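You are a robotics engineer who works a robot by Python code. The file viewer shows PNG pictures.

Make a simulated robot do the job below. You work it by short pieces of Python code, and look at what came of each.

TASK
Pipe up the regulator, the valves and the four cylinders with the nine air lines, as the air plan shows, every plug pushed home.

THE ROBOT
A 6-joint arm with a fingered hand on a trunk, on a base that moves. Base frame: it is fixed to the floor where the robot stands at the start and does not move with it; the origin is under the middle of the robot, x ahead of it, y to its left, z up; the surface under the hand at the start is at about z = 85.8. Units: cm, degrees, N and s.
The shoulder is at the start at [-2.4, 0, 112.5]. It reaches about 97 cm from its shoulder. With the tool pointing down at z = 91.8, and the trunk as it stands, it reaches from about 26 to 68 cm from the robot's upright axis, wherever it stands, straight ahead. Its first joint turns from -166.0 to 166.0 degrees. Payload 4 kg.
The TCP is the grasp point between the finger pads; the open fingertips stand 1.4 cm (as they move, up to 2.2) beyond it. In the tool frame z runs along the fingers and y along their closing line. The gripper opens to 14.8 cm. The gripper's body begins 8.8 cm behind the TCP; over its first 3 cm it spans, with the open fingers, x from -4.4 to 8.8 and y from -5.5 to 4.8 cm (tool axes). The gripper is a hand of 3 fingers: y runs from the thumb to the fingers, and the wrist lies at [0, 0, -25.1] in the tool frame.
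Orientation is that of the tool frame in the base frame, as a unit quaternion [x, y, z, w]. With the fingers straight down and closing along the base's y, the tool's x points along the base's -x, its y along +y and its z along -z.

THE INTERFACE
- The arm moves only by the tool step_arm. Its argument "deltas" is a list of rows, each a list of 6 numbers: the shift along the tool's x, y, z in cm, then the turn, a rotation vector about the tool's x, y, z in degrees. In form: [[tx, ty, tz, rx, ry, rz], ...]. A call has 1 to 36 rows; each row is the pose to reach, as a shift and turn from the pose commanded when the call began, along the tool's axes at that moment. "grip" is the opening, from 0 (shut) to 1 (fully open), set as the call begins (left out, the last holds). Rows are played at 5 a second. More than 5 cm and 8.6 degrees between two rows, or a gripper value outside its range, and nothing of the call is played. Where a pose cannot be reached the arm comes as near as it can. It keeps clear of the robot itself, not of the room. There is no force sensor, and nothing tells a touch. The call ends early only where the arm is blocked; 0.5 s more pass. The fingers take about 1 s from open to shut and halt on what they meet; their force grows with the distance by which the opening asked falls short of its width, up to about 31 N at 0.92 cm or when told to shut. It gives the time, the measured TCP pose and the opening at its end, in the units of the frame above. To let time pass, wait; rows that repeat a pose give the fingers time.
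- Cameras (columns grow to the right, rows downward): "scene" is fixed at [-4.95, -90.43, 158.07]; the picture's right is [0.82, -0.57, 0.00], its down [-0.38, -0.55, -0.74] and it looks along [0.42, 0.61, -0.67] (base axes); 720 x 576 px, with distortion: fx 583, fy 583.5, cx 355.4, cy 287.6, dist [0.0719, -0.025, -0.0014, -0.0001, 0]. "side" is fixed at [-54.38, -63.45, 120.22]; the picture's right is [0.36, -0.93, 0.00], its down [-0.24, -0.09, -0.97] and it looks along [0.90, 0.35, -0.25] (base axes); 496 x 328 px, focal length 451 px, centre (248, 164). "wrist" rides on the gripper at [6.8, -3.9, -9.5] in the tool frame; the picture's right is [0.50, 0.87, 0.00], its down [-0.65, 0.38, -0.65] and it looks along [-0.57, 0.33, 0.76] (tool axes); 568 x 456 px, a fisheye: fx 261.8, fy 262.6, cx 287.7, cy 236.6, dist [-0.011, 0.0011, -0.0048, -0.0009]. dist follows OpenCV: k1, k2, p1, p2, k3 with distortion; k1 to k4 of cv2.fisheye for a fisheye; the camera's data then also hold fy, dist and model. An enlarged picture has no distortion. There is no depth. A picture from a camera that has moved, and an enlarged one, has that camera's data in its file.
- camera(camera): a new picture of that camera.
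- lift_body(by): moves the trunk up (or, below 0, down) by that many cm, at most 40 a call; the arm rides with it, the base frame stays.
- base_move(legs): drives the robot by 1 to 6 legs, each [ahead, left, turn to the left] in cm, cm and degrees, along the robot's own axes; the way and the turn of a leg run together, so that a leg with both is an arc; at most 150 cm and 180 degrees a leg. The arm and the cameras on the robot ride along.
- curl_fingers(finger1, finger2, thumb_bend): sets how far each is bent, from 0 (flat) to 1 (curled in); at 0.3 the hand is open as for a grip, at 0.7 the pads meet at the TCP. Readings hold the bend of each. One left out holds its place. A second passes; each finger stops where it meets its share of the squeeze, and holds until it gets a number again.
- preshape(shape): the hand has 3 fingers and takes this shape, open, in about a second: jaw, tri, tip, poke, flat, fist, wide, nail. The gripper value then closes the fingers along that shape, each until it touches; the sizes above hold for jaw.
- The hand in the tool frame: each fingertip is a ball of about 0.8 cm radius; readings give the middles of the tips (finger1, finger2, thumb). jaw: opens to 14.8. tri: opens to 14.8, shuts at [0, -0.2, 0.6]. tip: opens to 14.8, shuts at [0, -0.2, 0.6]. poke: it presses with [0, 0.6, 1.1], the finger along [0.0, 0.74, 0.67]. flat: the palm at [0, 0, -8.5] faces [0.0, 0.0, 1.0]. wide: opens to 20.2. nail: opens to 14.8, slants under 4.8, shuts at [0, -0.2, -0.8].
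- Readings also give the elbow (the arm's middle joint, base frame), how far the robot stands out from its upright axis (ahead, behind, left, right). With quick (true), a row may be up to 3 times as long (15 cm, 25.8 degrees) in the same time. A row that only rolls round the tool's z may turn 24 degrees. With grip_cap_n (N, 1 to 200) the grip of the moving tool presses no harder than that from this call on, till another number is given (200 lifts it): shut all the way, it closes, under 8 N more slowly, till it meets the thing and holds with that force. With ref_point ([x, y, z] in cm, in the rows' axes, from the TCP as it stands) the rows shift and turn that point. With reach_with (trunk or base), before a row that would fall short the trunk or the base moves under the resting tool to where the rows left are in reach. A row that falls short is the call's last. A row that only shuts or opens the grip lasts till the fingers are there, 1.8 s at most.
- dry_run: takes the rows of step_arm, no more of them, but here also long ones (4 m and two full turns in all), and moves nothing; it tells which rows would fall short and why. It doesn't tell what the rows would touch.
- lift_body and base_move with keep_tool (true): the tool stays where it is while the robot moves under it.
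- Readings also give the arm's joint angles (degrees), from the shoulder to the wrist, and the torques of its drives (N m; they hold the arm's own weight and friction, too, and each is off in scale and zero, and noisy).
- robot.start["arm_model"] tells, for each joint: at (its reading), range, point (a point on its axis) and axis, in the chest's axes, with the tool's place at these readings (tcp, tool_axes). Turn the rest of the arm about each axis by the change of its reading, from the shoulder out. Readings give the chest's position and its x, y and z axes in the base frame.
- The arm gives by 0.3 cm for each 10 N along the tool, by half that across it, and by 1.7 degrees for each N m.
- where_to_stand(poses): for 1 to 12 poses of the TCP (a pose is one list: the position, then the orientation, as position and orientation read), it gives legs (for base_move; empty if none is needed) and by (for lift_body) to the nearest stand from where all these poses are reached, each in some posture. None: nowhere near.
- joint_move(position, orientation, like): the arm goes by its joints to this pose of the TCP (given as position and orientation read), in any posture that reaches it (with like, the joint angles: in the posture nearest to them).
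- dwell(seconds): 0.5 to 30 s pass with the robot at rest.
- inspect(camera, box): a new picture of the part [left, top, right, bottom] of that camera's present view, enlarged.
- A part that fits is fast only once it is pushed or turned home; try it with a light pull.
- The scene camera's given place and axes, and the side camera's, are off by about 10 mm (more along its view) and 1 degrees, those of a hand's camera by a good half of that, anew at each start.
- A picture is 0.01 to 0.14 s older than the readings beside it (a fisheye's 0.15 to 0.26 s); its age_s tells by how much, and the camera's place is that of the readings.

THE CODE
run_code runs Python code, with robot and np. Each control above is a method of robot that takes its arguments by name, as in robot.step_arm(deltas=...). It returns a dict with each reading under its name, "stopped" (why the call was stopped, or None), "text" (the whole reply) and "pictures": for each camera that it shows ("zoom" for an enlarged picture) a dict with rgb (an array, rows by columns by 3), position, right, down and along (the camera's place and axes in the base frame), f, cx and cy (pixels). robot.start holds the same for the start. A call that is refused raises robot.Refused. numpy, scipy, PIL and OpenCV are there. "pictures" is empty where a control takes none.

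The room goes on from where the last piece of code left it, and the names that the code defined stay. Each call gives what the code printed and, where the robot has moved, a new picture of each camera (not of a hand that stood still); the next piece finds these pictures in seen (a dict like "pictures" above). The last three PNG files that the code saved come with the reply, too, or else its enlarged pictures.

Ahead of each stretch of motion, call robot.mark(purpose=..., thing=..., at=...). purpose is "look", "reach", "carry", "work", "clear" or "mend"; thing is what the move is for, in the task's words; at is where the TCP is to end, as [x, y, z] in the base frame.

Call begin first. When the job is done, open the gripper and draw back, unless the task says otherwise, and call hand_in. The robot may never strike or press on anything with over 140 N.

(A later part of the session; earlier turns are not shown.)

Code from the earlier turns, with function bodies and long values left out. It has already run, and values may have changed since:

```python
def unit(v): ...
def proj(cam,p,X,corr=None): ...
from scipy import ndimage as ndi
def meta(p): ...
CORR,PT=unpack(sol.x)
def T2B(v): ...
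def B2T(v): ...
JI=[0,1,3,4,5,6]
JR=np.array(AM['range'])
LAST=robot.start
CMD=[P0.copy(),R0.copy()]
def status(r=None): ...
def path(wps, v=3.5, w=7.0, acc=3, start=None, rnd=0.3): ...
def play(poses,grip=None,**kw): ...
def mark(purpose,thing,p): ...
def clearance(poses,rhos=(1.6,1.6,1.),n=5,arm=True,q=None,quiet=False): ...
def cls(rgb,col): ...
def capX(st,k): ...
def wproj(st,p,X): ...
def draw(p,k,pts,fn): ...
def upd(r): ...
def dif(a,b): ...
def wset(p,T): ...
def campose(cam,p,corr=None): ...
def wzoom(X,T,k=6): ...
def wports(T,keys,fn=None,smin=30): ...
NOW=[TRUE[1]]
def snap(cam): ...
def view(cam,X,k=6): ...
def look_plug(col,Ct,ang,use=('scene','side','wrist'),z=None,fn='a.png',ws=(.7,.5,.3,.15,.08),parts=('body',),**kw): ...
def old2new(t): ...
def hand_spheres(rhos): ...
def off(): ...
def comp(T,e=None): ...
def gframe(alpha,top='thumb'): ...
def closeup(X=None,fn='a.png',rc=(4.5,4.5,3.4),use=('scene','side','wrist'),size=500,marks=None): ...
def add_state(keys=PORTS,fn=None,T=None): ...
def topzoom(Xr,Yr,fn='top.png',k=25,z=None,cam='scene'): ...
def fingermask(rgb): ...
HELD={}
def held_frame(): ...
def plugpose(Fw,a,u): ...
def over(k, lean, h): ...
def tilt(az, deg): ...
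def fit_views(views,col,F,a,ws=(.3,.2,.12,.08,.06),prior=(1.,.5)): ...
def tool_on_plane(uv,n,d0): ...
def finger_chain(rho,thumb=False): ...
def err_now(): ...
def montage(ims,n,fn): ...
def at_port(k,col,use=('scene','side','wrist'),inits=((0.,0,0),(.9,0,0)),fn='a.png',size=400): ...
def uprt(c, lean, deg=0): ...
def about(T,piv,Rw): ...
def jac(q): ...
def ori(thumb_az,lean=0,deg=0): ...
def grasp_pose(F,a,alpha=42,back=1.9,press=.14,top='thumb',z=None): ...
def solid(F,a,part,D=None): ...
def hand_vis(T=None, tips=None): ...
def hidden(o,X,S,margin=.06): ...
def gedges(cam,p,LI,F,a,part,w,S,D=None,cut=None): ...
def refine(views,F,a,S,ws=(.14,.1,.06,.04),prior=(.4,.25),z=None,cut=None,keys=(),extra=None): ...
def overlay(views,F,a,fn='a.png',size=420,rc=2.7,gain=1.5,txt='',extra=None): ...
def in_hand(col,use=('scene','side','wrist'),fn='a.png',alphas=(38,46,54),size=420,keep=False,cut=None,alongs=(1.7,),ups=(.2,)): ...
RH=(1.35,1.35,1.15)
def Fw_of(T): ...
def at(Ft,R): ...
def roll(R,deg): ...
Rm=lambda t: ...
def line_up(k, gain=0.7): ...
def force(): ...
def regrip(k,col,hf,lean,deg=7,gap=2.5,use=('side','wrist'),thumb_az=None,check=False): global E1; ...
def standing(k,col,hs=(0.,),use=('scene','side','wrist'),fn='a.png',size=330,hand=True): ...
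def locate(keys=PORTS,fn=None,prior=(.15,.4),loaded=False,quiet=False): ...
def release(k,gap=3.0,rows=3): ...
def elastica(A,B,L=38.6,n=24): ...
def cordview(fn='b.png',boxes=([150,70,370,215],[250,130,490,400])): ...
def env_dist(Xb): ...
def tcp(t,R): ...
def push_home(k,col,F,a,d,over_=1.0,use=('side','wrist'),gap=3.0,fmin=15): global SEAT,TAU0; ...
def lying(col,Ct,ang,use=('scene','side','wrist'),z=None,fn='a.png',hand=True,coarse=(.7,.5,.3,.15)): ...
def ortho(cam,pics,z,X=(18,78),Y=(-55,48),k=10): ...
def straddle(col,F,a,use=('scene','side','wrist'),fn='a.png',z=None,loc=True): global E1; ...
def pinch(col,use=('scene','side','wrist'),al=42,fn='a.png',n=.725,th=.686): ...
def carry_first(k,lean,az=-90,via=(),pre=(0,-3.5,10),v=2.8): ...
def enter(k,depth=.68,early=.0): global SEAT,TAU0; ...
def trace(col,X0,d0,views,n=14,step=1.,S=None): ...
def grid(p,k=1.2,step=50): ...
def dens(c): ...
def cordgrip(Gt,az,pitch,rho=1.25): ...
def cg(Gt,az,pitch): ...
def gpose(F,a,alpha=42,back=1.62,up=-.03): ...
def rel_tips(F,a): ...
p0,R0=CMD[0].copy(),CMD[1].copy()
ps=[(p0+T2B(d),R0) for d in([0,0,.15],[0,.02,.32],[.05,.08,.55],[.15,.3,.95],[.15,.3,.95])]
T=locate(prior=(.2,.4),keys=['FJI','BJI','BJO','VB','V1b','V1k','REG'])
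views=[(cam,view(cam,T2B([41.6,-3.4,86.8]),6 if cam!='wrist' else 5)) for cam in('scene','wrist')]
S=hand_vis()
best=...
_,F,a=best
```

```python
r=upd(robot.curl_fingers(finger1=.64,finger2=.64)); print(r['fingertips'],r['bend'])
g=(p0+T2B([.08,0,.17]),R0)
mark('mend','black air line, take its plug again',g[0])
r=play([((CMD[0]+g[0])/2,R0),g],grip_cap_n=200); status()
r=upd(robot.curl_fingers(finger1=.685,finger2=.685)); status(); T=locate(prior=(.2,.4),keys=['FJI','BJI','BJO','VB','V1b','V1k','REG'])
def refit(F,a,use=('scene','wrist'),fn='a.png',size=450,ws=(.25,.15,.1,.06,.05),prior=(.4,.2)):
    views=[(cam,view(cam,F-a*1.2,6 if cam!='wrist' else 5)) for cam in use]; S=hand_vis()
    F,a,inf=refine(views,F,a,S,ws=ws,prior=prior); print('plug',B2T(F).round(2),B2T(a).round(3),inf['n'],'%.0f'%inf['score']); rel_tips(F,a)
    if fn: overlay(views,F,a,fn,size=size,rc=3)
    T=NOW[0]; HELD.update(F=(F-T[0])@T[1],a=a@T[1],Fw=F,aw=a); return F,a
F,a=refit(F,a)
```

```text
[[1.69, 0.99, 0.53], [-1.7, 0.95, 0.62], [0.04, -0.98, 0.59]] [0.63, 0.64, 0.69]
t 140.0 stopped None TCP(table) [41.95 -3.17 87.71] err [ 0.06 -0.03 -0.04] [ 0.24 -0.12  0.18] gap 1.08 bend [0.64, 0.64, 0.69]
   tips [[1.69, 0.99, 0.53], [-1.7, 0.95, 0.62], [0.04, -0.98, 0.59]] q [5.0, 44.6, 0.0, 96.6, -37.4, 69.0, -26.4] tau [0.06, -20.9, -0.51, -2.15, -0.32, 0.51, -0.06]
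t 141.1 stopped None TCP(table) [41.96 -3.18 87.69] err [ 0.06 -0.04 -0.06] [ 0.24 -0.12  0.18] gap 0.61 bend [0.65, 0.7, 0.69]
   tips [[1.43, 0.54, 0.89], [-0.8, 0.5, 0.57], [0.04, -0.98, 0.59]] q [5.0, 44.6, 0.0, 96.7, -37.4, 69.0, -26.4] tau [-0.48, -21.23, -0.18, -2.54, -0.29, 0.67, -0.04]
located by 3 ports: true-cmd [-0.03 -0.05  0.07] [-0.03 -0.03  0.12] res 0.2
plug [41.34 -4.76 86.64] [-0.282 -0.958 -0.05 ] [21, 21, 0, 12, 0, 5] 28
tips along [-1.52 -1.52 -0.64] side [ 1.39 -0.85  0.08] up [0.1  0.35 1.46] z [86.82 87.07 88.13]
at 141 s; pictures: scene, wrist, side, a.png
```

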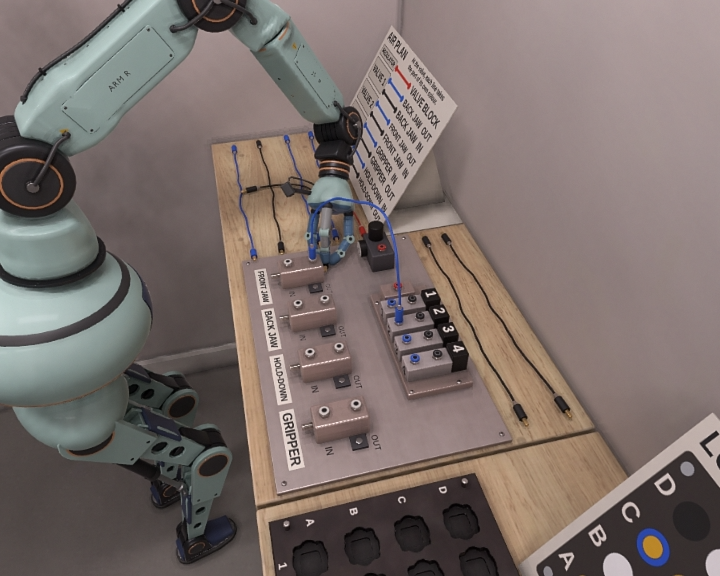

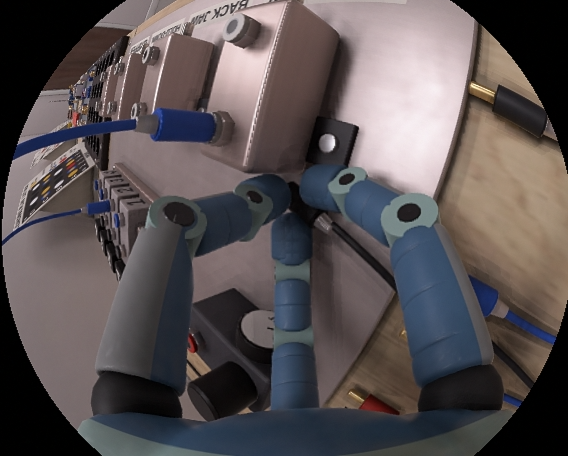

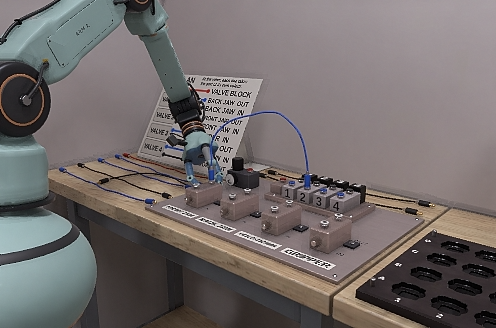

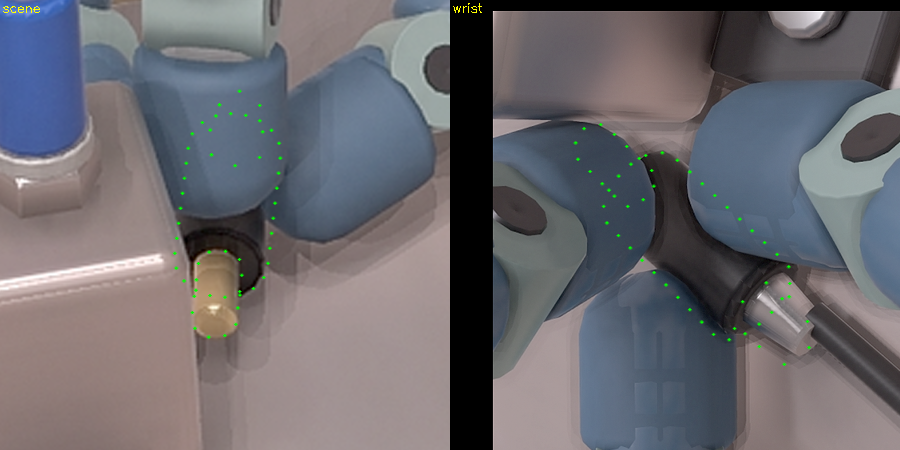

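```python
views=[(cam,view(cam,T2B([41.6,-3.4,86.8]),6 if cam!='wrist' else 5)) for cam in('scene','wrist')]; S=hand_vis(); best=None
for az in(-96,-101):
  for z,pit in((86.57,0),(86.65,0),(86.6,6),(86.75,-4)):
    F1,a1,inf=refine(views,T2B([41.3,-4.7,z]),tilt(az,pit)[0],S,ws=(.2,.12,.08,.05))
    print(B2T(F1).round(2),B2T(a1).round(3),inf['n'],'%.0f'%inf['score'])
    if best is None or inf['score']>best[0]: best=(inf['score'],F1,a1)
_,F,a=best; T=NOW[0]; tips=T[0]+np.array(LAST['fingertips'])@T[1].T
overlay(views,F,a,'a.png',size=600,rc=3,extra=tips); rel_tips(F,a); print(((F-T[0])@T[1]).round(2))
```

```text
[41.28 -4.58 86.42] [-0.178 -0.983  0.036] [14, 18, 0, 7, 2, 7] 32
[41.28 -4.61 86.5 ] [-0.162 -0.987 -0.01 ] [14, 20, 0, 9, 0, 6] 28
[41.36 -4.71 86.66] [-0.119 -0.991 -0.059] [20, 21, 0, 9, 0, 7] 12
[41.33 -4.64 86.79] [-0.155 -0.974  0.164] [21, 11, 0, 10, 0, 9] 21
[41.3  -4.67 86.54] [-0.193 -0.981 -0.019] [17, 20, 0, 6, 0, 6] 31
[41.31 -4.68 86.64] [-0.204 -0.973 -0.112] [18, 22, 0, 17, 0, 11] 37
[41.31 -4.68 86.64] [-0.204 -0.972 -0.113] [18, 22, 0, 17, 0, 11] 37
[41.34 -4.7  86.79] [-0.203 -0.957  0.209] [22, 11, 0, 8, 0, 7] 20
tips along [-1.56 -1.4  -0.66] side [ 1.22 -1.01 -0.  ] up [0.   0.27 1.43] z [86.82 87.07 88.13]
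[-0.04 -0.22  1.97]
at 141 s; pictures: a.png
```

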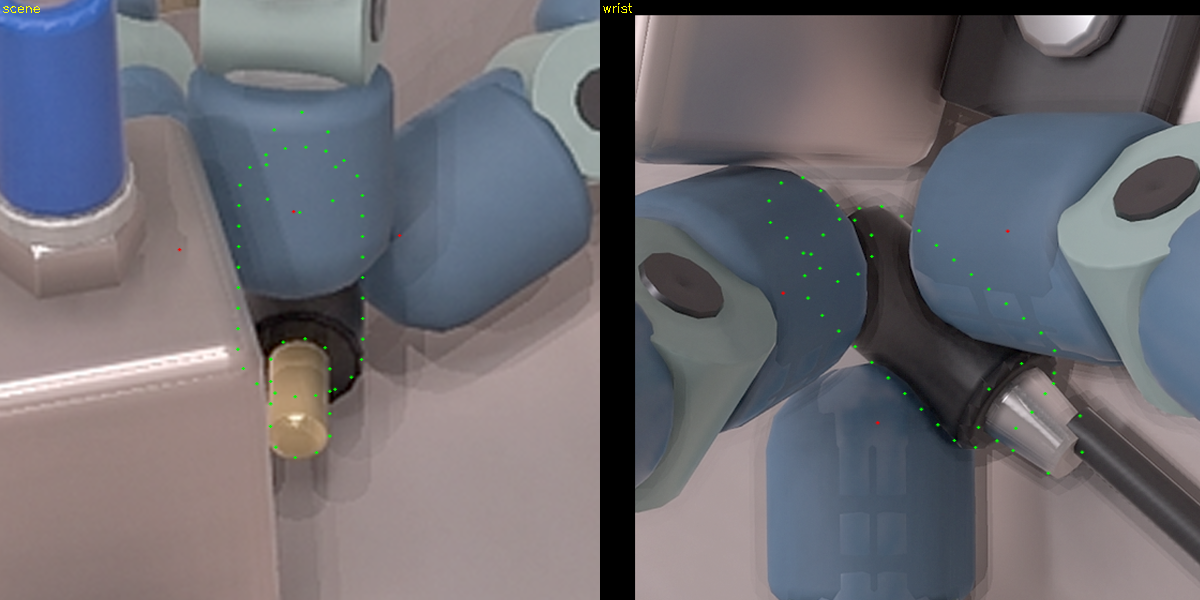

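```python
T=NOW[0]; HELD.update(F=(F-T[0])@T[1],a=a@T[1])
p0,R0=CMD[0].copy(),CMD[1].copy()
ps=[(p0+T2B(d),R0) for d in([0.03,0,.25],[.12,.15,.7],[.3,.5,1.3],[.4,.8,1.7],[.4,.8,1.7])]
mark('carry','black air line to FRONT JAW IN',PT['FJI']+[0,0,4])
r=play(ps); status(); T=locate(prior=(.2,.4),keys=['FJI','BJI','BJO','VB','V1b','V1k','REG'])
F,a=in_hand('k',use=('scene','wrist'),alphas=(40,),alongs=(1.5,),size=500,keep=True)
```

```text
t 142.3 stopped None TCP(table) [42.39 -2.26 89.34] err [ 0.09  0.08 -0.11] [ 0.14 -0.07  0.3 ] gap 0.68 bend [0.64, 0.7, 0.69]
   tips [[1.52, 0.54, 0.94], [-0.66, 0.43, 0.49], [0.04, -0.98, 0.59]] q [4.3, 43.2, 0.0, 95.7, -36.5, 71.1, -27.5] tau [-0.74, -21.91, -0.22, -3.04, -0.26, 0.76, -0.08]
located by 4 ports: true-cmd [-0.01 -0.09 -0.08] [ 0.11 -0.02  0.05] res 1.3
in hand F [ 0.09 -0.25  2.  ] a [-0.175 -0.663  0.728] alpha 43.3 [24, 19, 0, 14, 3, 11] score 63 | tips along [-1.54 -1.42 -0.53] up [0.14 0.51 1.49] side [ 1.17 -1.02 -0.16]
   world tip [41.34 -5.08 88.16] axis [-0.206 -0.979 -0.013]
at 142 s; pictures: scene, wrist, side, a.png
```

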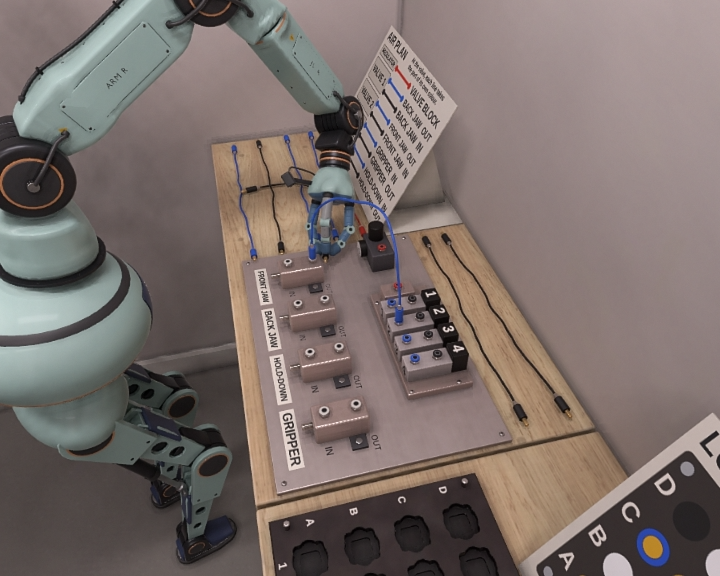

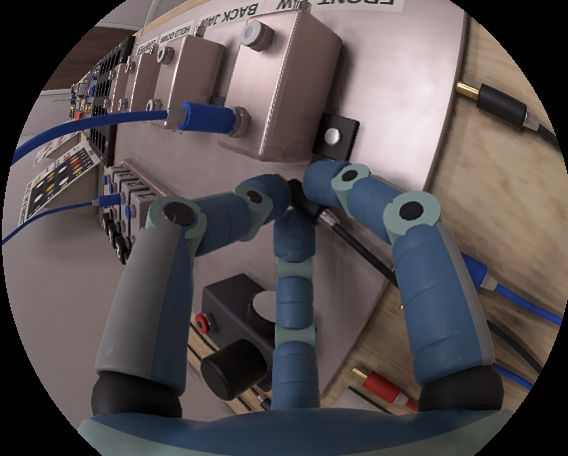

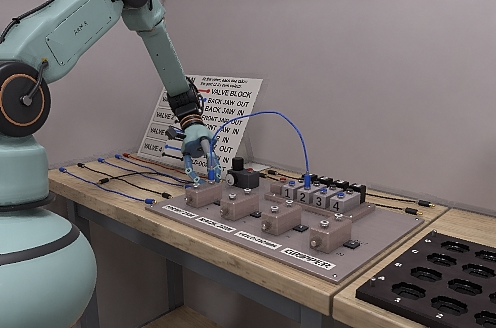

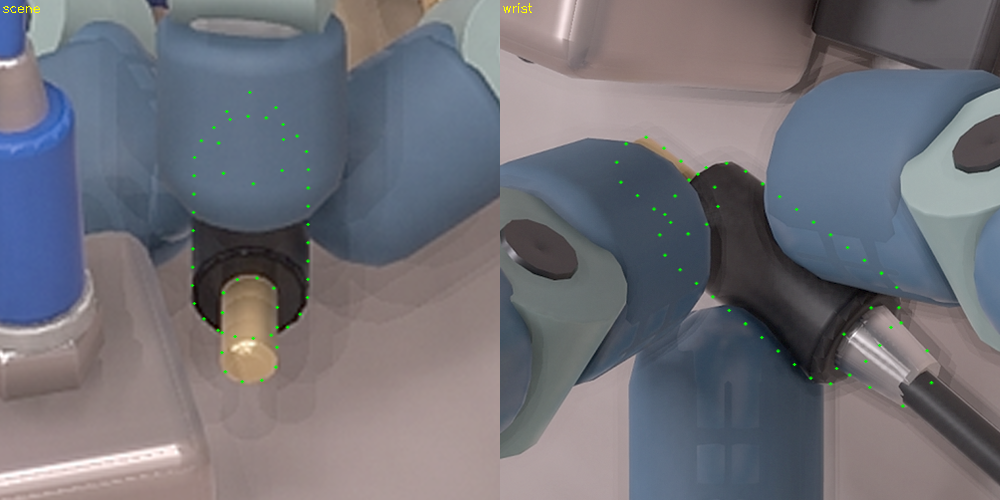

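```python
k='FJI'; f0=B2T(Fw_of(CMD)); P=B2T(PT[k]); lean=-148
W=[plugpose(T2B(f0+[0,2.8,2.8]),*tilt(-101,3)),plugpose(T2B([38.3,.8,94.5]),*tilt(-108,15)),plugpose(T2B([34.8,-1.5,97]),*tilt(-125,42)),plugpose(T2B(P+[0,1.2,5.3]),*tilt(-142,74)),over(k,lean,3.4),over(k,lean,1.19+.7)]
ps=path(W,v=2.6,w=7); clearance(ps,RH,n=6); clearance([over(k,lean,.6)],RH,n=4)
pl=np.array([Fw_of(p)+p[1]@HELD['a']*s for p in ps for s in(1.1,0,-1.2,-2.4,-4)]); d=env_dist(pl); print(sorted([(round(float(v.min()),2),k_) for k_,v in d.items()])[:5])
```

```text
20 rows; clear: [(0.58, 'reg', 'f1_7', 0), (0.65, 'FJ', 'f2_0', 0), (0.99, 'cordV2b', 'f1_8', 13), (1.65, 'portFJI', 'f2_0', 19), (2.19, 'board', 'f1_0', 0), (2.87, 'portFJO', 'f2_0', 0)]
   ik err 0.00 qmin [   2.    7.    0.   95.  -36.   40. -147.] qmax [ 59.  43.   0. 144.  87.  74. -28.] max step 14.0 end [  59.   19.    0.  144.   87.   49. -147.]
1 rows; clear: [(0.52, 'portFJI', 'f2_0', 0), (1.05, 'FJ', 'f2_0', 0), (2.78, 'plugFJO', 'f1_1', 0), (3.22, 'portFJO', 'f1_0', 0)]
   ik err 0.00 qmin [  59.   22.    0.  144.   89.   49. -150.] qmax [  59.   22.    0.  144.   89.   49. -150.] max step 0 end [  59.   22.    0.  144.   89.   49. -150.]
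[(0.63, 'FJ'), (0.79, 'portFJI'), (2.37, 'portFJO'), (2.52, 'plugFJO'), (2.69, 'board')]
at 142 s; pictures: none, as the robot has not moved
```

```python
print(JR[JI].round(0).tolist()); lean=-142
W=[plugpose(T2B(f0+[0,2.8,2.8]),*tilt(-101,3)),plugpose(T2B([38.0,1.0,94.5]),*tilt(-108,15)),plugpose(T2B([34.4,-1.3,97]),*tilt(-122,42)),plugpose(T2B(P+[-.2,1.2,5.3]),*tilt(-137,74)),over(k,lean,3.4),over(k,lean,1.19+.7)]
ps=path(W,v=2.6,w=7); clearance(ps,RH,n=4)
NEAR={'FJI':['FJI','BJI','BJO','VB','REG','V1b','V1k']}
mark('carry','black air line to FRONT JAW IN',ps[-1][0])
r=play(ps+[ps[-1]]); status(); T=locate(prior=(.2,.4))
F,a=in_hand('k',use=('scene','side','wrist'),alphas=(43,),alongs=(1.5,),size=500,keep=True); print('tip-port',B2T(F+a*1.19-PT[k]).round(2))
```

```text
[[-164.0, 164.0], [-84.0, 118.0], [2.0, 147.0], [-164.0, 164.0], [-115.0, 115.0], [-172.0, 172.0]]
20 rows; clear: [(0.57, 'reg', 'f1_7', 0), (0.64, 'FJ', 'f2_0', 0), (1.05, 'cordV2b', 'f1_8', 13), (1.65, 'portFJI', 'f2_0', 19)]
   ik err 0.00 qmin [   2.    7.    0.   95.  -36.   42. -146.] qmax [ 60.  43.   0. 141.  80.  73. -28.] max step 13.0 end [  60.   21.    0.  141.   80.   51. -146.]
t 146.7 stopped None TCP(table) [33.52 -7.4  94.51] err [-0.05  0.04  0.08] [-0.04 -0.22  0.37] gap 0.69 bend [0.64, 0.7, 0.69]
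   tips [[1.47, 0.53, 0.9], [-0.66, 0.43, 0.49], [0.04, -0.98, 0.59]] q [60.1, 20.6, 0.0, 140.7, 79.4, 51.3, -146.0] tau [-0.06, -12.7, -0.42, -1.01, 0.31, 0.6, 0.01]
located by 3 ports: true-cmd [-0.    0.14  0.22] [ 0.12 -0.13  0.21] res 0.4
in hand F [ 0.   -0.39  1.93] a [-0.223 -0.745  0.629] alpha 51.0 [3, 13, 0, 0, 9, 0, 10, 0, 13] score 27 | tips along [-1.66 -1.37 -0.41] up [0.24 0.54 1.41] side [ 1.12 -1.01 -0.11]
   world tip [34.1  -6.57 91.81] axis [-0.065 -0.116 -0.991]
tip-port [-0.15 -0.15  0.88]
at 147 s; pictures: scene, wrist, side, a.png
```

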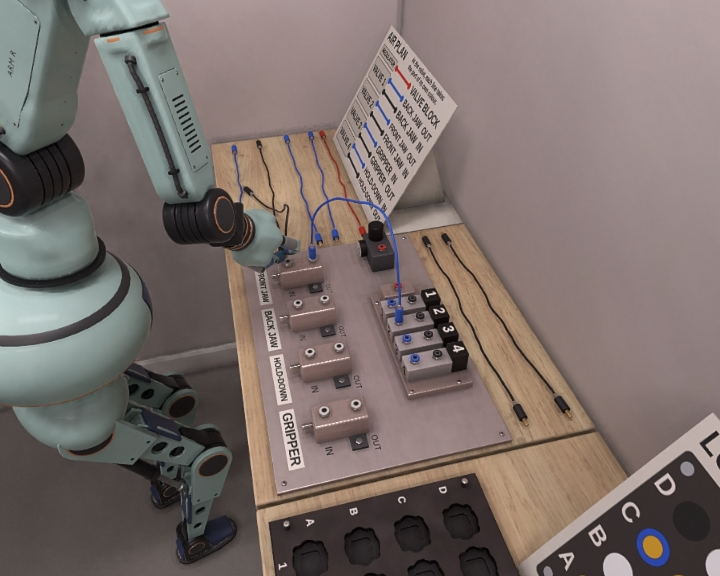

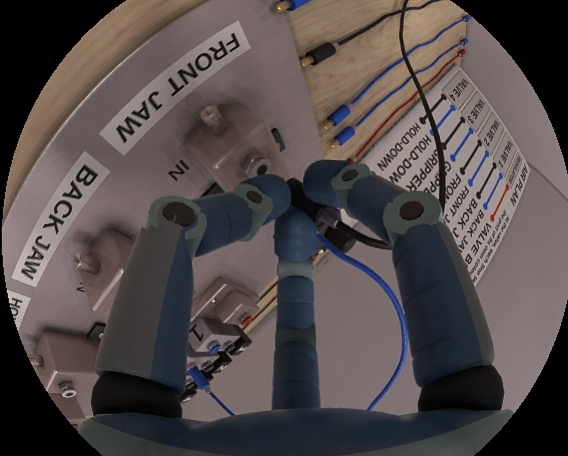

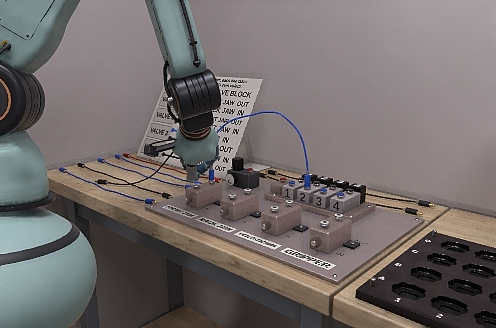

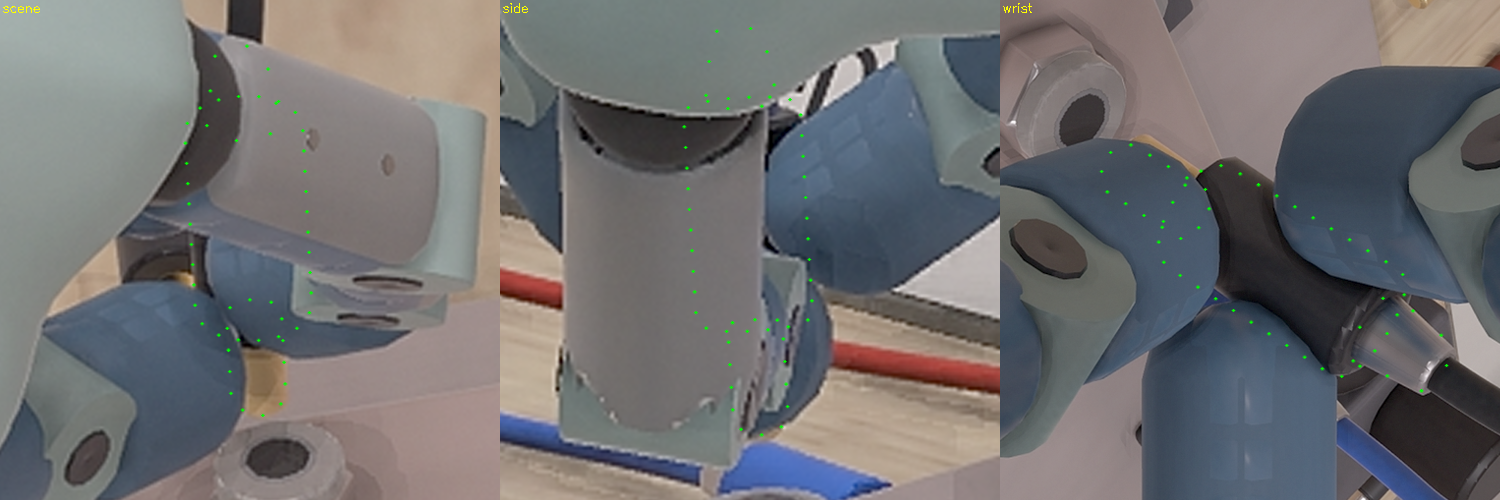

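```python
views=[(cam,view(cam,F-a*.6,6 if cam!='wrist' else 6)) for cam in('scene','wrist')]; S=hand_vis(); res_=[]
rng=np.random.default_rng(0)
F0,a0=T[0]+T[1]@np.array([.09,-.25,2.]),T[1]@unit(np.array([-.175,-.663,.728]))
for i in range(14):
    w=rng.random(); Fi=F*w+F0*(1-w)+rng.normal(0,.05,3); ai=unit(a*w+a0*(1-w)+rng.normal(0,.03,3))
    F1,a1,inf=refine(views,Fi,ai,S,ws=(.12,.08,.05),prior=(.2,.1)); res_.append((inf['score'],F1,a1,inf['n']))
res_.sort(key=lambda t:-t[0])
for s_,F1,a1,n in res_[:6]: print('%.0f'%s_,n,'tip-port',B2T(F1+a1*1.19-PT[k]).round(2),B2T(a1).round(3),((F1-T[0])@T[1]).round(2))
_,F1,a1,_=res_[0]; overlay(views,F1,a1,'a.png',size=800,rc=3.,gain=1.9,extra=PT[k][None])
```

```text
33 [3, 10, 0, 14, 1, 13] tip-port [-0.11  0.07  0.91] [-0.039 -0.053 -0.998] [ 0.12 -0.3   1.98]
32 [3, 10, 0, 13, 2, 13] tip-port [-0.11  0.06  0.92] [-0.04  -0.055 -0.998] [ 0.12 -0.3   1.98]
32 [3, 9, 0, 13, 2, 13] tip-port [-0.11  0.07  0.91] [-0.038 -0.054 -0.998] [ 0.12 -0.3   1.98]
31 [3, 10, 0, 13, 1, 13] tip-port [-0.11  0.07  0.91] [-0.045 -0.054 -0.998] [ 0.12 -0.3   1.99]
25 [0, 13, 0, 12, 0, 14] tip-port [-0.15 -0.16  0.88] [-0.068 -0.118 -0.991] [-0.01 -0.38  1.93]
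25 [2, 13, 0, 9, 0, 13] tip-port [-0.13 -0.18  0.89] [-0.05  -0.118 -0.992] [-0.01 -0.39  1.91]
at 147 s; pictures: a.png
```

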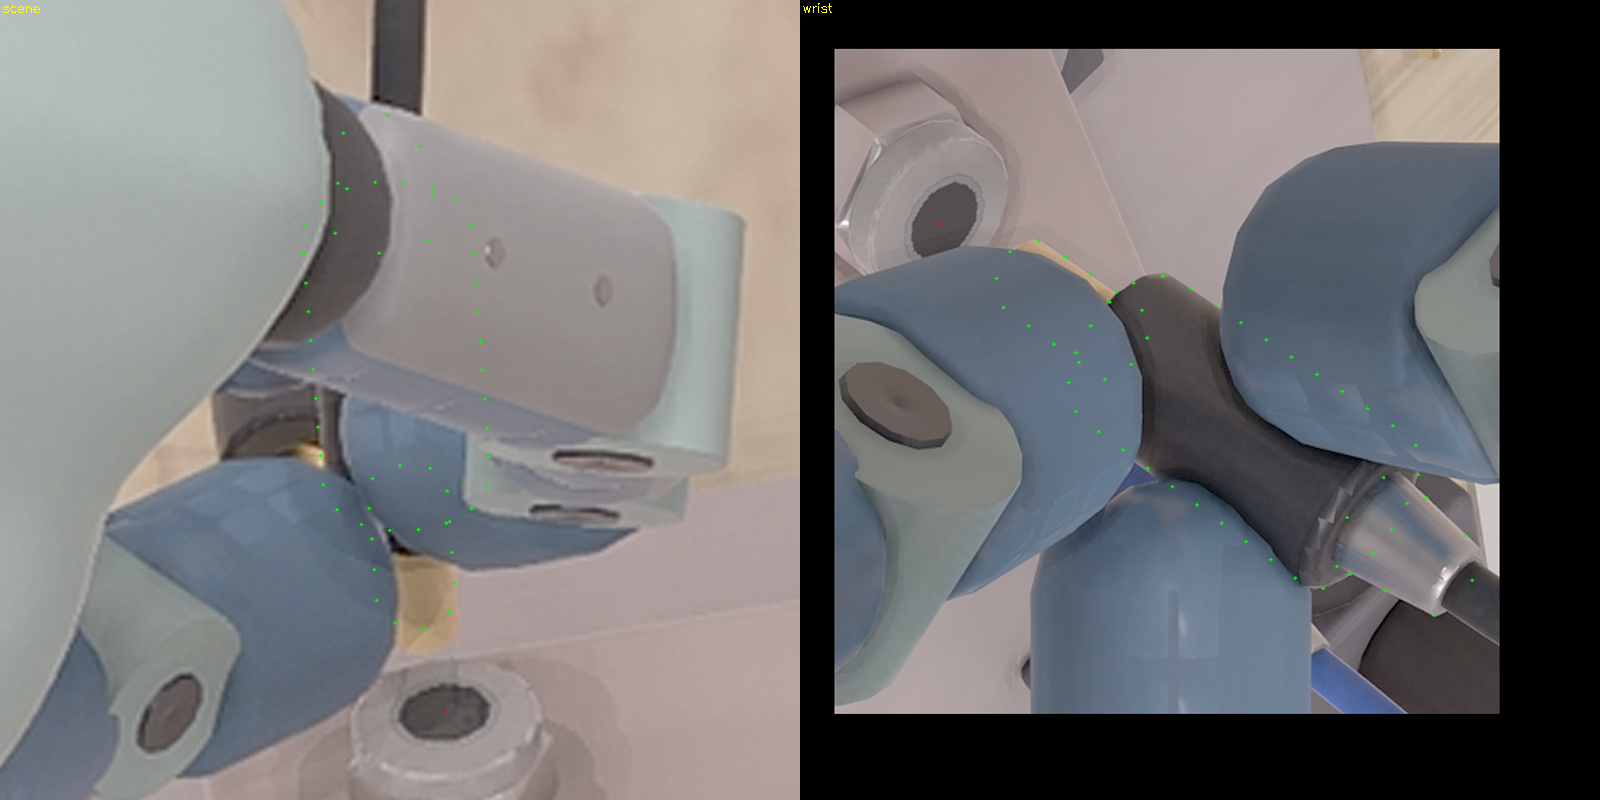

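```python
o,Rc=campose('wrist',views[1][1]); d=unit(F1-o); print(B2T(d).round(2)); res_=[]
for s in(0,.15,.3,.45):
  for dz in(0,-.1):
    for t in(0,.06,-.06):
        F2,a2,inf=refine(views,F1+d*s+[0,0,dz],unit(a1+d*t),S,ws=(.1,.07,.05),prior=(.2,.1)); res_.append((inf['score'],F2,a2,inf['n']))
res_.sort(key=lambda t:-t[0])
for s_,F2,a2,n in res_[:8]: print('%.0f'%s_,n,'tip-port',B2T(F2+a2*1.19-PT[k]).round(2),B2T(a2).round(3),((F2-T[0])@T[1]).round(2))
_,F2,a2,_=res_[0]; overlay(views,F2,a2,'a.png',size=800,rc=3.,gain=1.9,extra=PT[k][None])
```

```text
[ 0.82  0.21 -0.53]
33 [3, 10, 0, 13, 2, 13] tip-port [-0.11  0.07  0.92] [-0.037 -0.053 -0.998] [ 0.12 -0.3   1.98]
33 [3, 10, 0, 13, 2, 13] tip-port [-0.11  0.07  0.91] [-0.04  -0.054 -0.998] [ 0.12 -0.3   1.98]
31 [3, 11, 0, 14, 0, 12] tip-port [-0.08  0.08  0.92] [-0.016 -0.046 -0.999] [ 0.12 -0.29  1.98]
31 [2, 10, 0, 14, 1, 12] tip-port [-0.1   0.07  0.93] [-0.018 -0.049 -0.999] [ 0.13 -0.3   1.96]
31 [2, 10, 0, 14, 1, 12] tip-port [-0.1   0.07  0.93] [-0.02  -0.049 -0.999] [ 0.12 -0.3   1.96]
31 [3, 11, 0, 12, 2, 13] tip-port [-0.13  0.06  0.91] [-0.053 -0.058 -0.997] [ 0.12 -0.31  1.98]
30 [3, 10, 0, 13, 2, 12] tip-port [-0.08  0.07  0.93] [-0.007 -0.046 -0.999] [ 0.12 -0.29  1.96]
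30 [2, 11, 0, 13, 2, 13] tip-port [-0.13  0.06  0.9 ] [-0.058 -0.059 -0.997] [ 0.12 -0.3   1.99]
at 147 s; pictures: a.png
```

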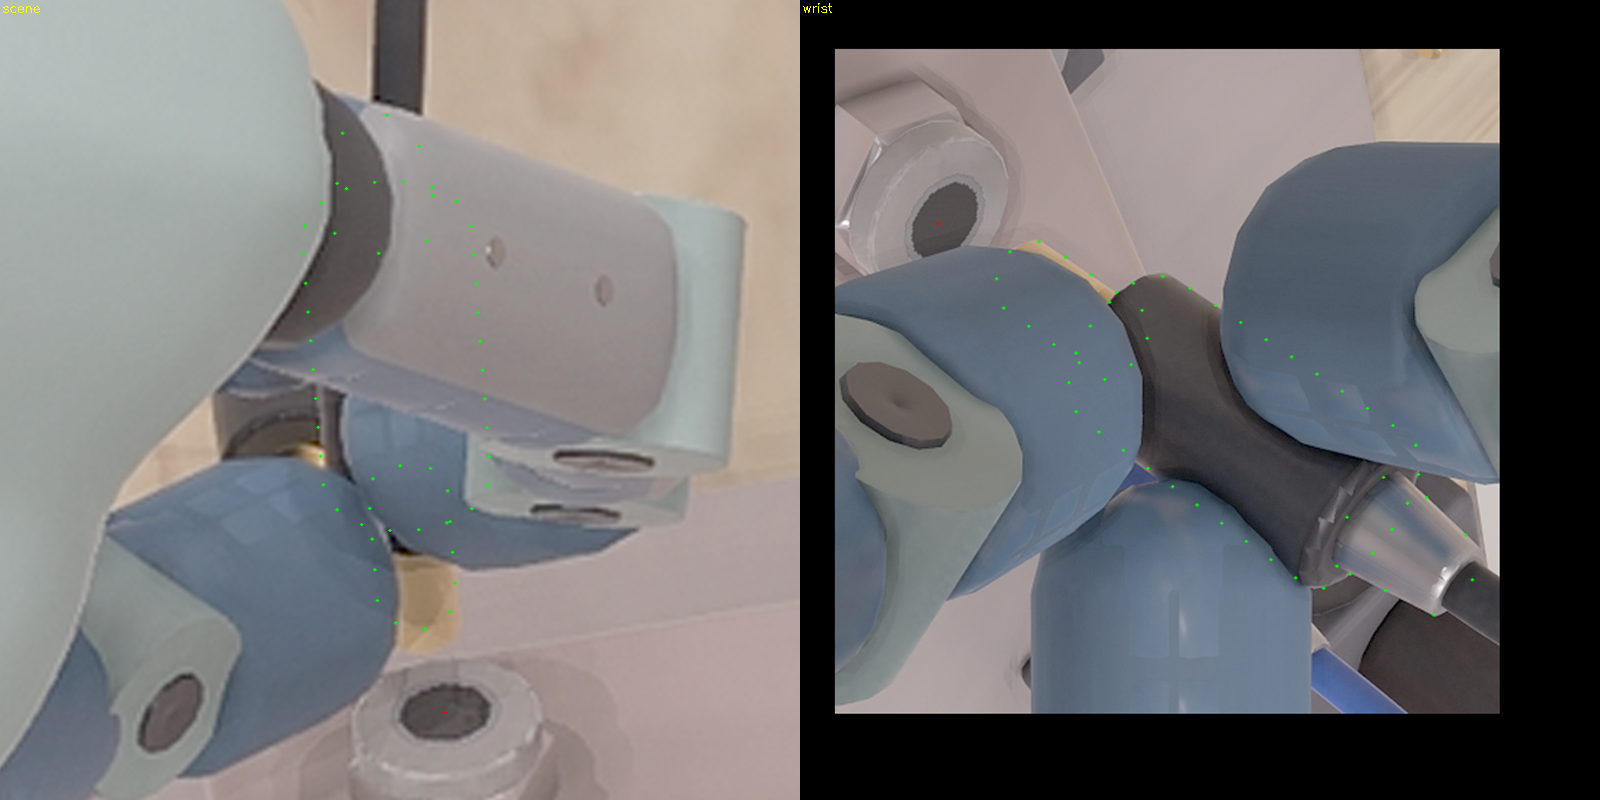

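```python
HELD.update(F=(F2-T[0])@T[1],a=a2@T[1])
r=upd(robot.dwell(seconds=.5)); status(); T=locate(prior=(.2,.4))
def at_hover(k,use=('scene','side','wrist'),n=6,size=520,fn='a.png',cut=None):
    T=NOW[0]; F0,a0=T[0]+T[1]@HELD['F'],T[1]@HELD['a']; views=[(cam,view(cam,F0-a0*.6,6 if cam!='wrist' else 5.5)) for cam in use]; S=hand_vis(); rs=[]; rng=np.random.default_rng(1)
    x=unit(T[1][:,0]-a0*(T[1][:,0]@a0)); u=np.cross(x,a0); piv=F0-a0*1.6
    for t,s in [(0,0),(.08,0),(.16,0),(-.08,0),(0,.07),(0,-.07),(.08,.07),(.08,-.07),(.26,0)][:n+3]:
        ai=unit(a0+u*t+x*s); F1,a1,inf=refine(views,piv+ai*1.6,ai,S,ws=(.16,.1,.07,.05),prior=(.2,.1),cut=cut); rs.append((inf['score'],F1,a1,inf['n']))
    rs.sort(key=lambda t:-t[0])
    for s_,F1,a1,nn in rs[:3]: print('  %.0f'%s_,nn,'tip-port',B2T(F1+a1*1.19-PT[k]).round(2),'axis',B2T(a1).round(3),'F',((F1-T[0])@T[1]).round(2))
    sc,F,a,_=rs[0]; HELD.update(F=(F-T[0])@T[1],a=a@T[1],Fw=F,aw=a,score=sc); rel=np.array(LAST['fingertips'])-HELD['F']; H=held_frame()
    print('  alpha %.0f'%np.degrees(np.arccos(HELD['a'][2])),'along',(rel@H[:,1]).round(2),'up',(rel@H[:,2]).round(2),'side',(rel@H[:,0]).round(2))
    overlay(views,F,a,fn,size,rc=3.,gain=1.8,extra=PT[k][None]); return F,a
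F,a=at_hover(k,use=('scene','wrist'),size=700)
```

```text
t 147.2 stopped None TCP(table) [33.5  -7.38 94.5 ] err [-0.06  0.06  0.07] [ 0.1  -0.15  0.43] gap 0.69 bend [0.64, 0.7, 0.69]
   tips [[1.47, 0.53, 0.9], [-0.66, 0.43, 0.49], [0.04, -0.98, 0.59]] q [60.0, 20.6, 0.0, 140.7, 79.4, 51.2, -145.9] tau [0.38, -13.41, -0.16, -0.89, 0.19, 0.61, 0.01]
located by 4 ports: true-cmd [0.09 0.25 0.09] [-0.01  0.09 -0.18] res 1.2
  28 [3, 12, 0, 12, 2, 14] tip-port [-0.18 -0.02  0.73] axis [-0.17  -0.127 -0.977] F [ 0.03 -0.39  1.97]
  28 [3, 13, 0, 9, 0, 14] tip-port [-0.17 -0.03  0.74] axis [-0.144 -0.124 -0.982] F [ 0.03 -0.39  1.95]
  28 [3, 13, 0, 12, 0, 14] tip-port [-0.16 -0.02  0.74] axis [-0.144 -0.121 -0.982] F [ 0.04 -0.39  1.96]
  alpha 55 along [-1.59 -1.39 -0.31] up [0.4  0.7  1.47] side [ 1.17 -0.97 -0.11]
at 147 s; pictures: scene, wrist, side, a.png
```

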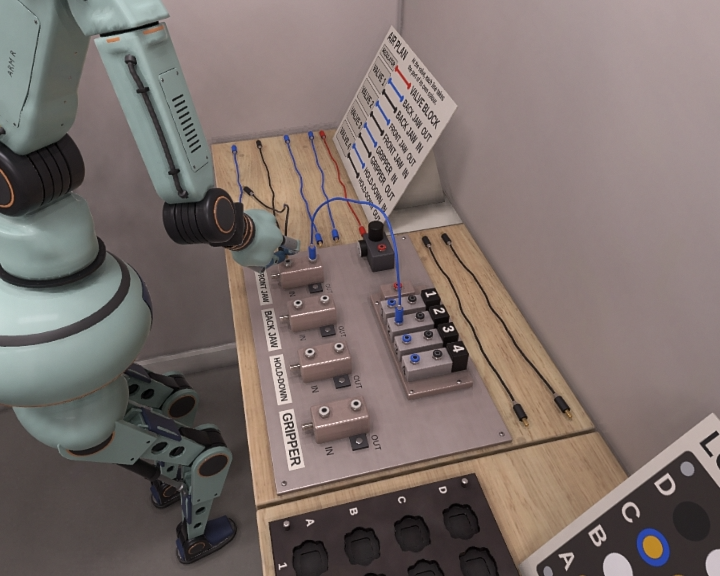

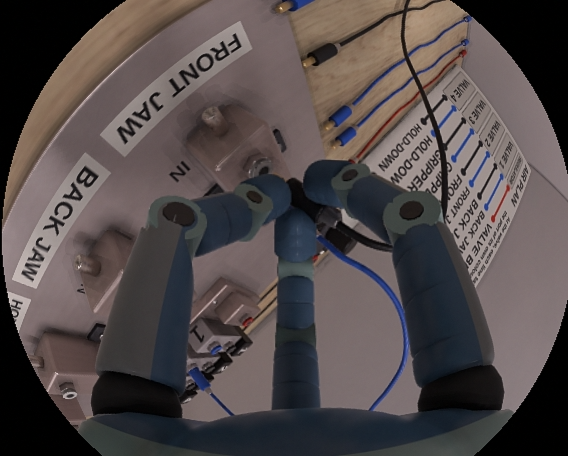

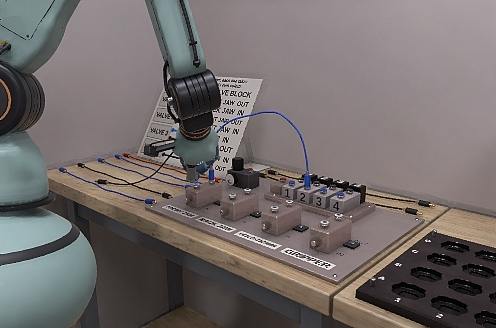

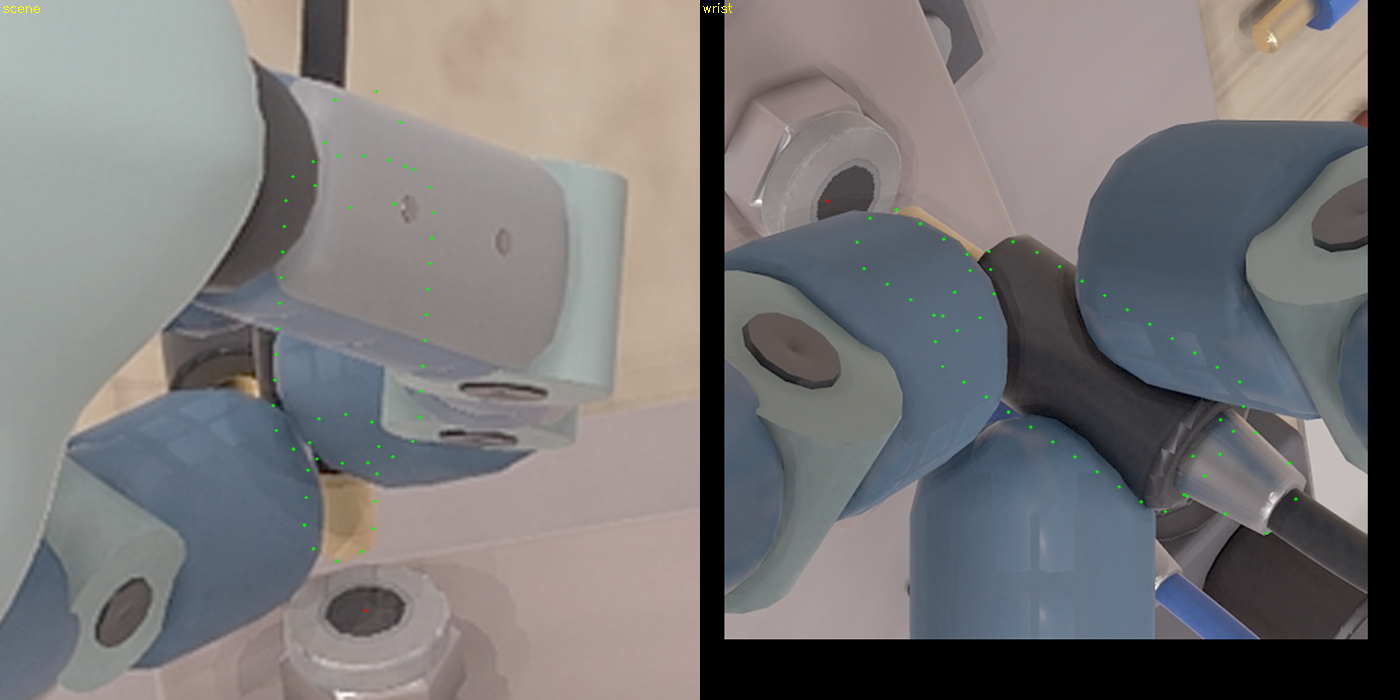

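```python
T=locate(prior=(.15,.3),fn='b.png')
```

```text
located by 4 ports: true-cmd [0.06 0.21 0.08] [ 0.02  0.05 -0.06] res 1.2
at 147 s; pictures: b.png
```

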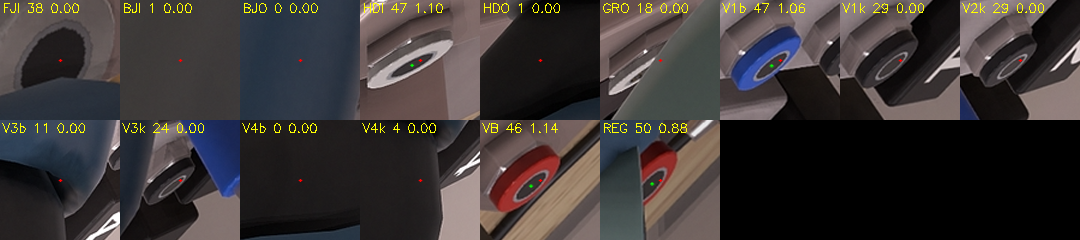

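```python
def hole3(cam,p,X,rad=.325,win=.3,frac=.55):
    n=48; th=np.arange(n)*2*np.pi/n; uv=proj(cam,p,X)[0]; d=proj(cam,p,X+rad*np.c_[np.cos(th),np.sin(th),0*th])-uv
    g=np.log(ndi.gaussian_filter(p['rgb'].astype(float).mean(2),.7)+12); sc=np.abs(d).max()/rad; R=win*sc; c=uv.copy()
    for R_,st,w in((R,R/20,.14),(R/8,R/80,.08)):
        du,dv=np.meshgrid(np.arange(-R_,R_+1e-6,st),np.arange(-R_,R_+1e-6,st))
        sm=lambda o: ndi.map_coordinates(g,[c[1]+dv+o[1],c[0]+du+o[0]],order=1,mode='nearest')
        G=np.array([np.minimum(sm(o*(1+w))-np.maximum(sm(o*(1-w)),sm(o*.6)),.7) for o in d]); G=np.sort(G,0)[-int(n*frac):].mean(0)
        m=G>G.max()-.01; c=c+[du[m].mean(),dv[m].mean()]
    return c,G.max()
_wports0=wports
TARGET=[None]
def wports(T,keys,fn=None,smin=30):
    out=_wports0(T,keys,fn,smin); k=TARGET[0]
    if k and k in keys:
        p=wzoom(PT[k],T); c,s=hole3('wrist',p,PT[k]); print('   target hole %.2f'%s,c.round(1),out[k][1].round(1) if k in out else '')
        if s>.3: out[k]=(meta(p),c)
    return out
TARGET[0]='FJI'; T=locate(prior=(.15,.3))
HELD.update(F=np.array([.12,-.3,1.98]),a=unit(np.array([-.19,-.70,.68])))
F,a=at_hover(k,use=('scene','wrist'),size=700)
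```

```text
target hole 0.70 [289.1 307. ] 
located by 5 ports: true-cmd [-0.02  0.08  0.04] [ 0.07 -0.12  0.31] res 2.0
  36 [3, 11, 0, 14, 1, 13] tip-port [-0.14 -0.    0.72] axis [-0.046 -0.062 -0.997] F [ 0.11 -0.31  1.98]
  35 [3, 11, 0, 13, 2, 13] tip-port [-0.14 -0.    0.72] axis [-0.047 -0.062 -0.997] F [ 0.11 -0.31  1.99]
  35 [3, 10, 0, 14, 1, 13] tip-port [-0.13 -0.01  0.73] axis [-0.044 -0.061 -0.997] F [ 0.11 -0.31  1.98]
  alpha 48 along [-1.59 -1.38 -0.44] up [0.24 0.56 1.47] side [ 1.07 -1.07 -0.19]
at 147 s; pictures: a.png
```

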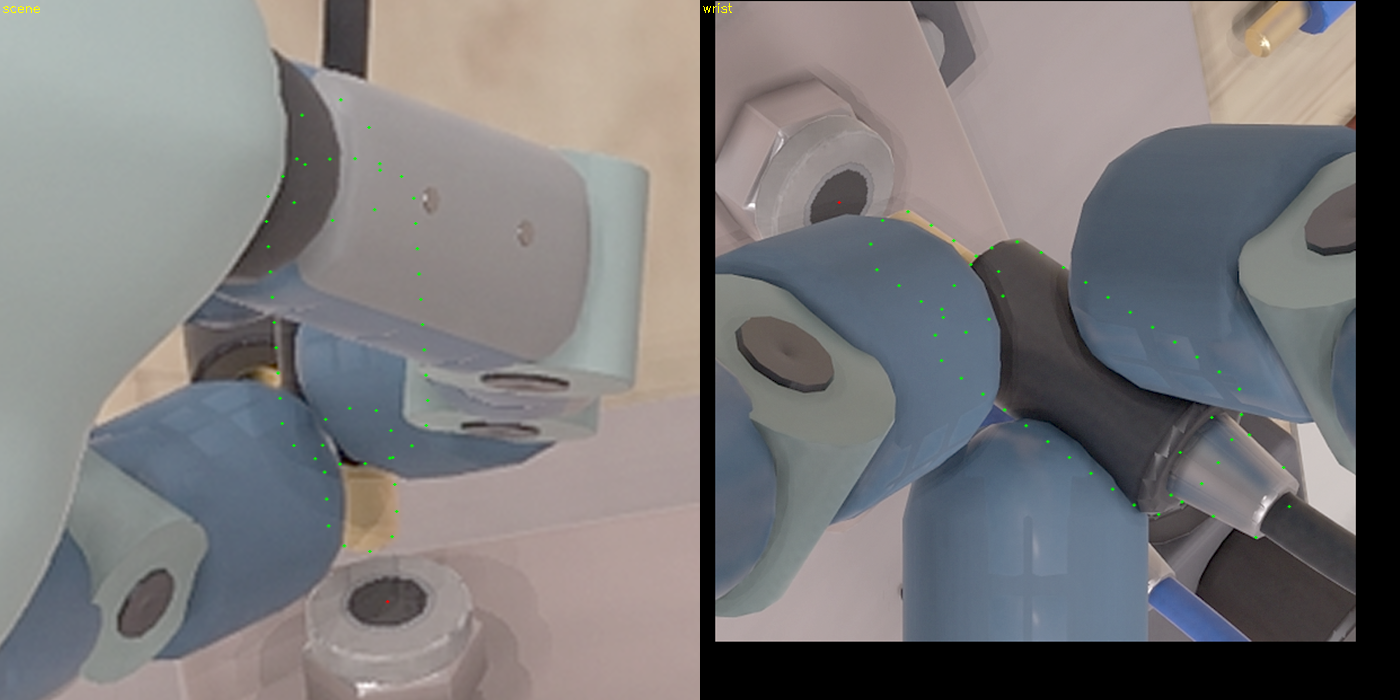

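```python
E1=err_now(); mark('work','black air line, plug into FRONT JAW IN',CMD[0]-[0,0,1.4])
r=enter(k,depth=.68,early=.6); r=play([(CMD[0].copy(),CMD[1].copy())]); status(); print('force',force())
TARGET[0]=None; T=locate(prior=(.1,.25))
F,a=at_hover(k,use=('scene','wrist'),size=600,cut=PT[k][2]+.1,n=2)
```

```text
t 149.8 stopped None TCP(table) [33.49 -7.59 92.89] err [-0.09  0.01 -0.04] [ 0.   -0.1  -0.05] gap 0.26 bend [0.68, 0.67, 0.69]
   tips [[0.95, 0.53, 0.73], [-1.17, 0.53, 0.56], [0.04, -0.98, 0.59]] q [62.0, 26.3, 0.0, 140.3, 83.0, 55.1, -153.1] tau [0.82, -13.61, -0.24, -1.28, 0.38, 0.63, 0.02]
force [-0.6  0.6 -0.4]
located by 4 ports: true-cmd [-0.07  0.11 -0.  ] [ 0.13 -0.1   0.14] res 0.2
  9 [5, 0, 3, 5, 1, 3] tip-port [-0.34  0.33 -0.32] axis [-0.072  0.048 -0.996] F [ 0.5  -0.07  1.75]
  8 [1, 0, 3, 5, 0, 3] tip-port [-0.2   0.51 -0.98] axis [-0.059  0.06  -0.996] F [ 0.42 -0.41  2.35]
  8 [2, 0, 3, 4, 0, 3] tip-port [-0.24  0.44 -0.67] axis [ 0.057  0.07  -0.996] F [ 0.53 -0.33  2.01]
  alpha 49 along [-1.18 -1.05 -0.05] up [0.37 0.46 1.46] side [ 0.31 -1.81 -0.49]
at 150 s; pictures: scene, wrist, side, a.png
```

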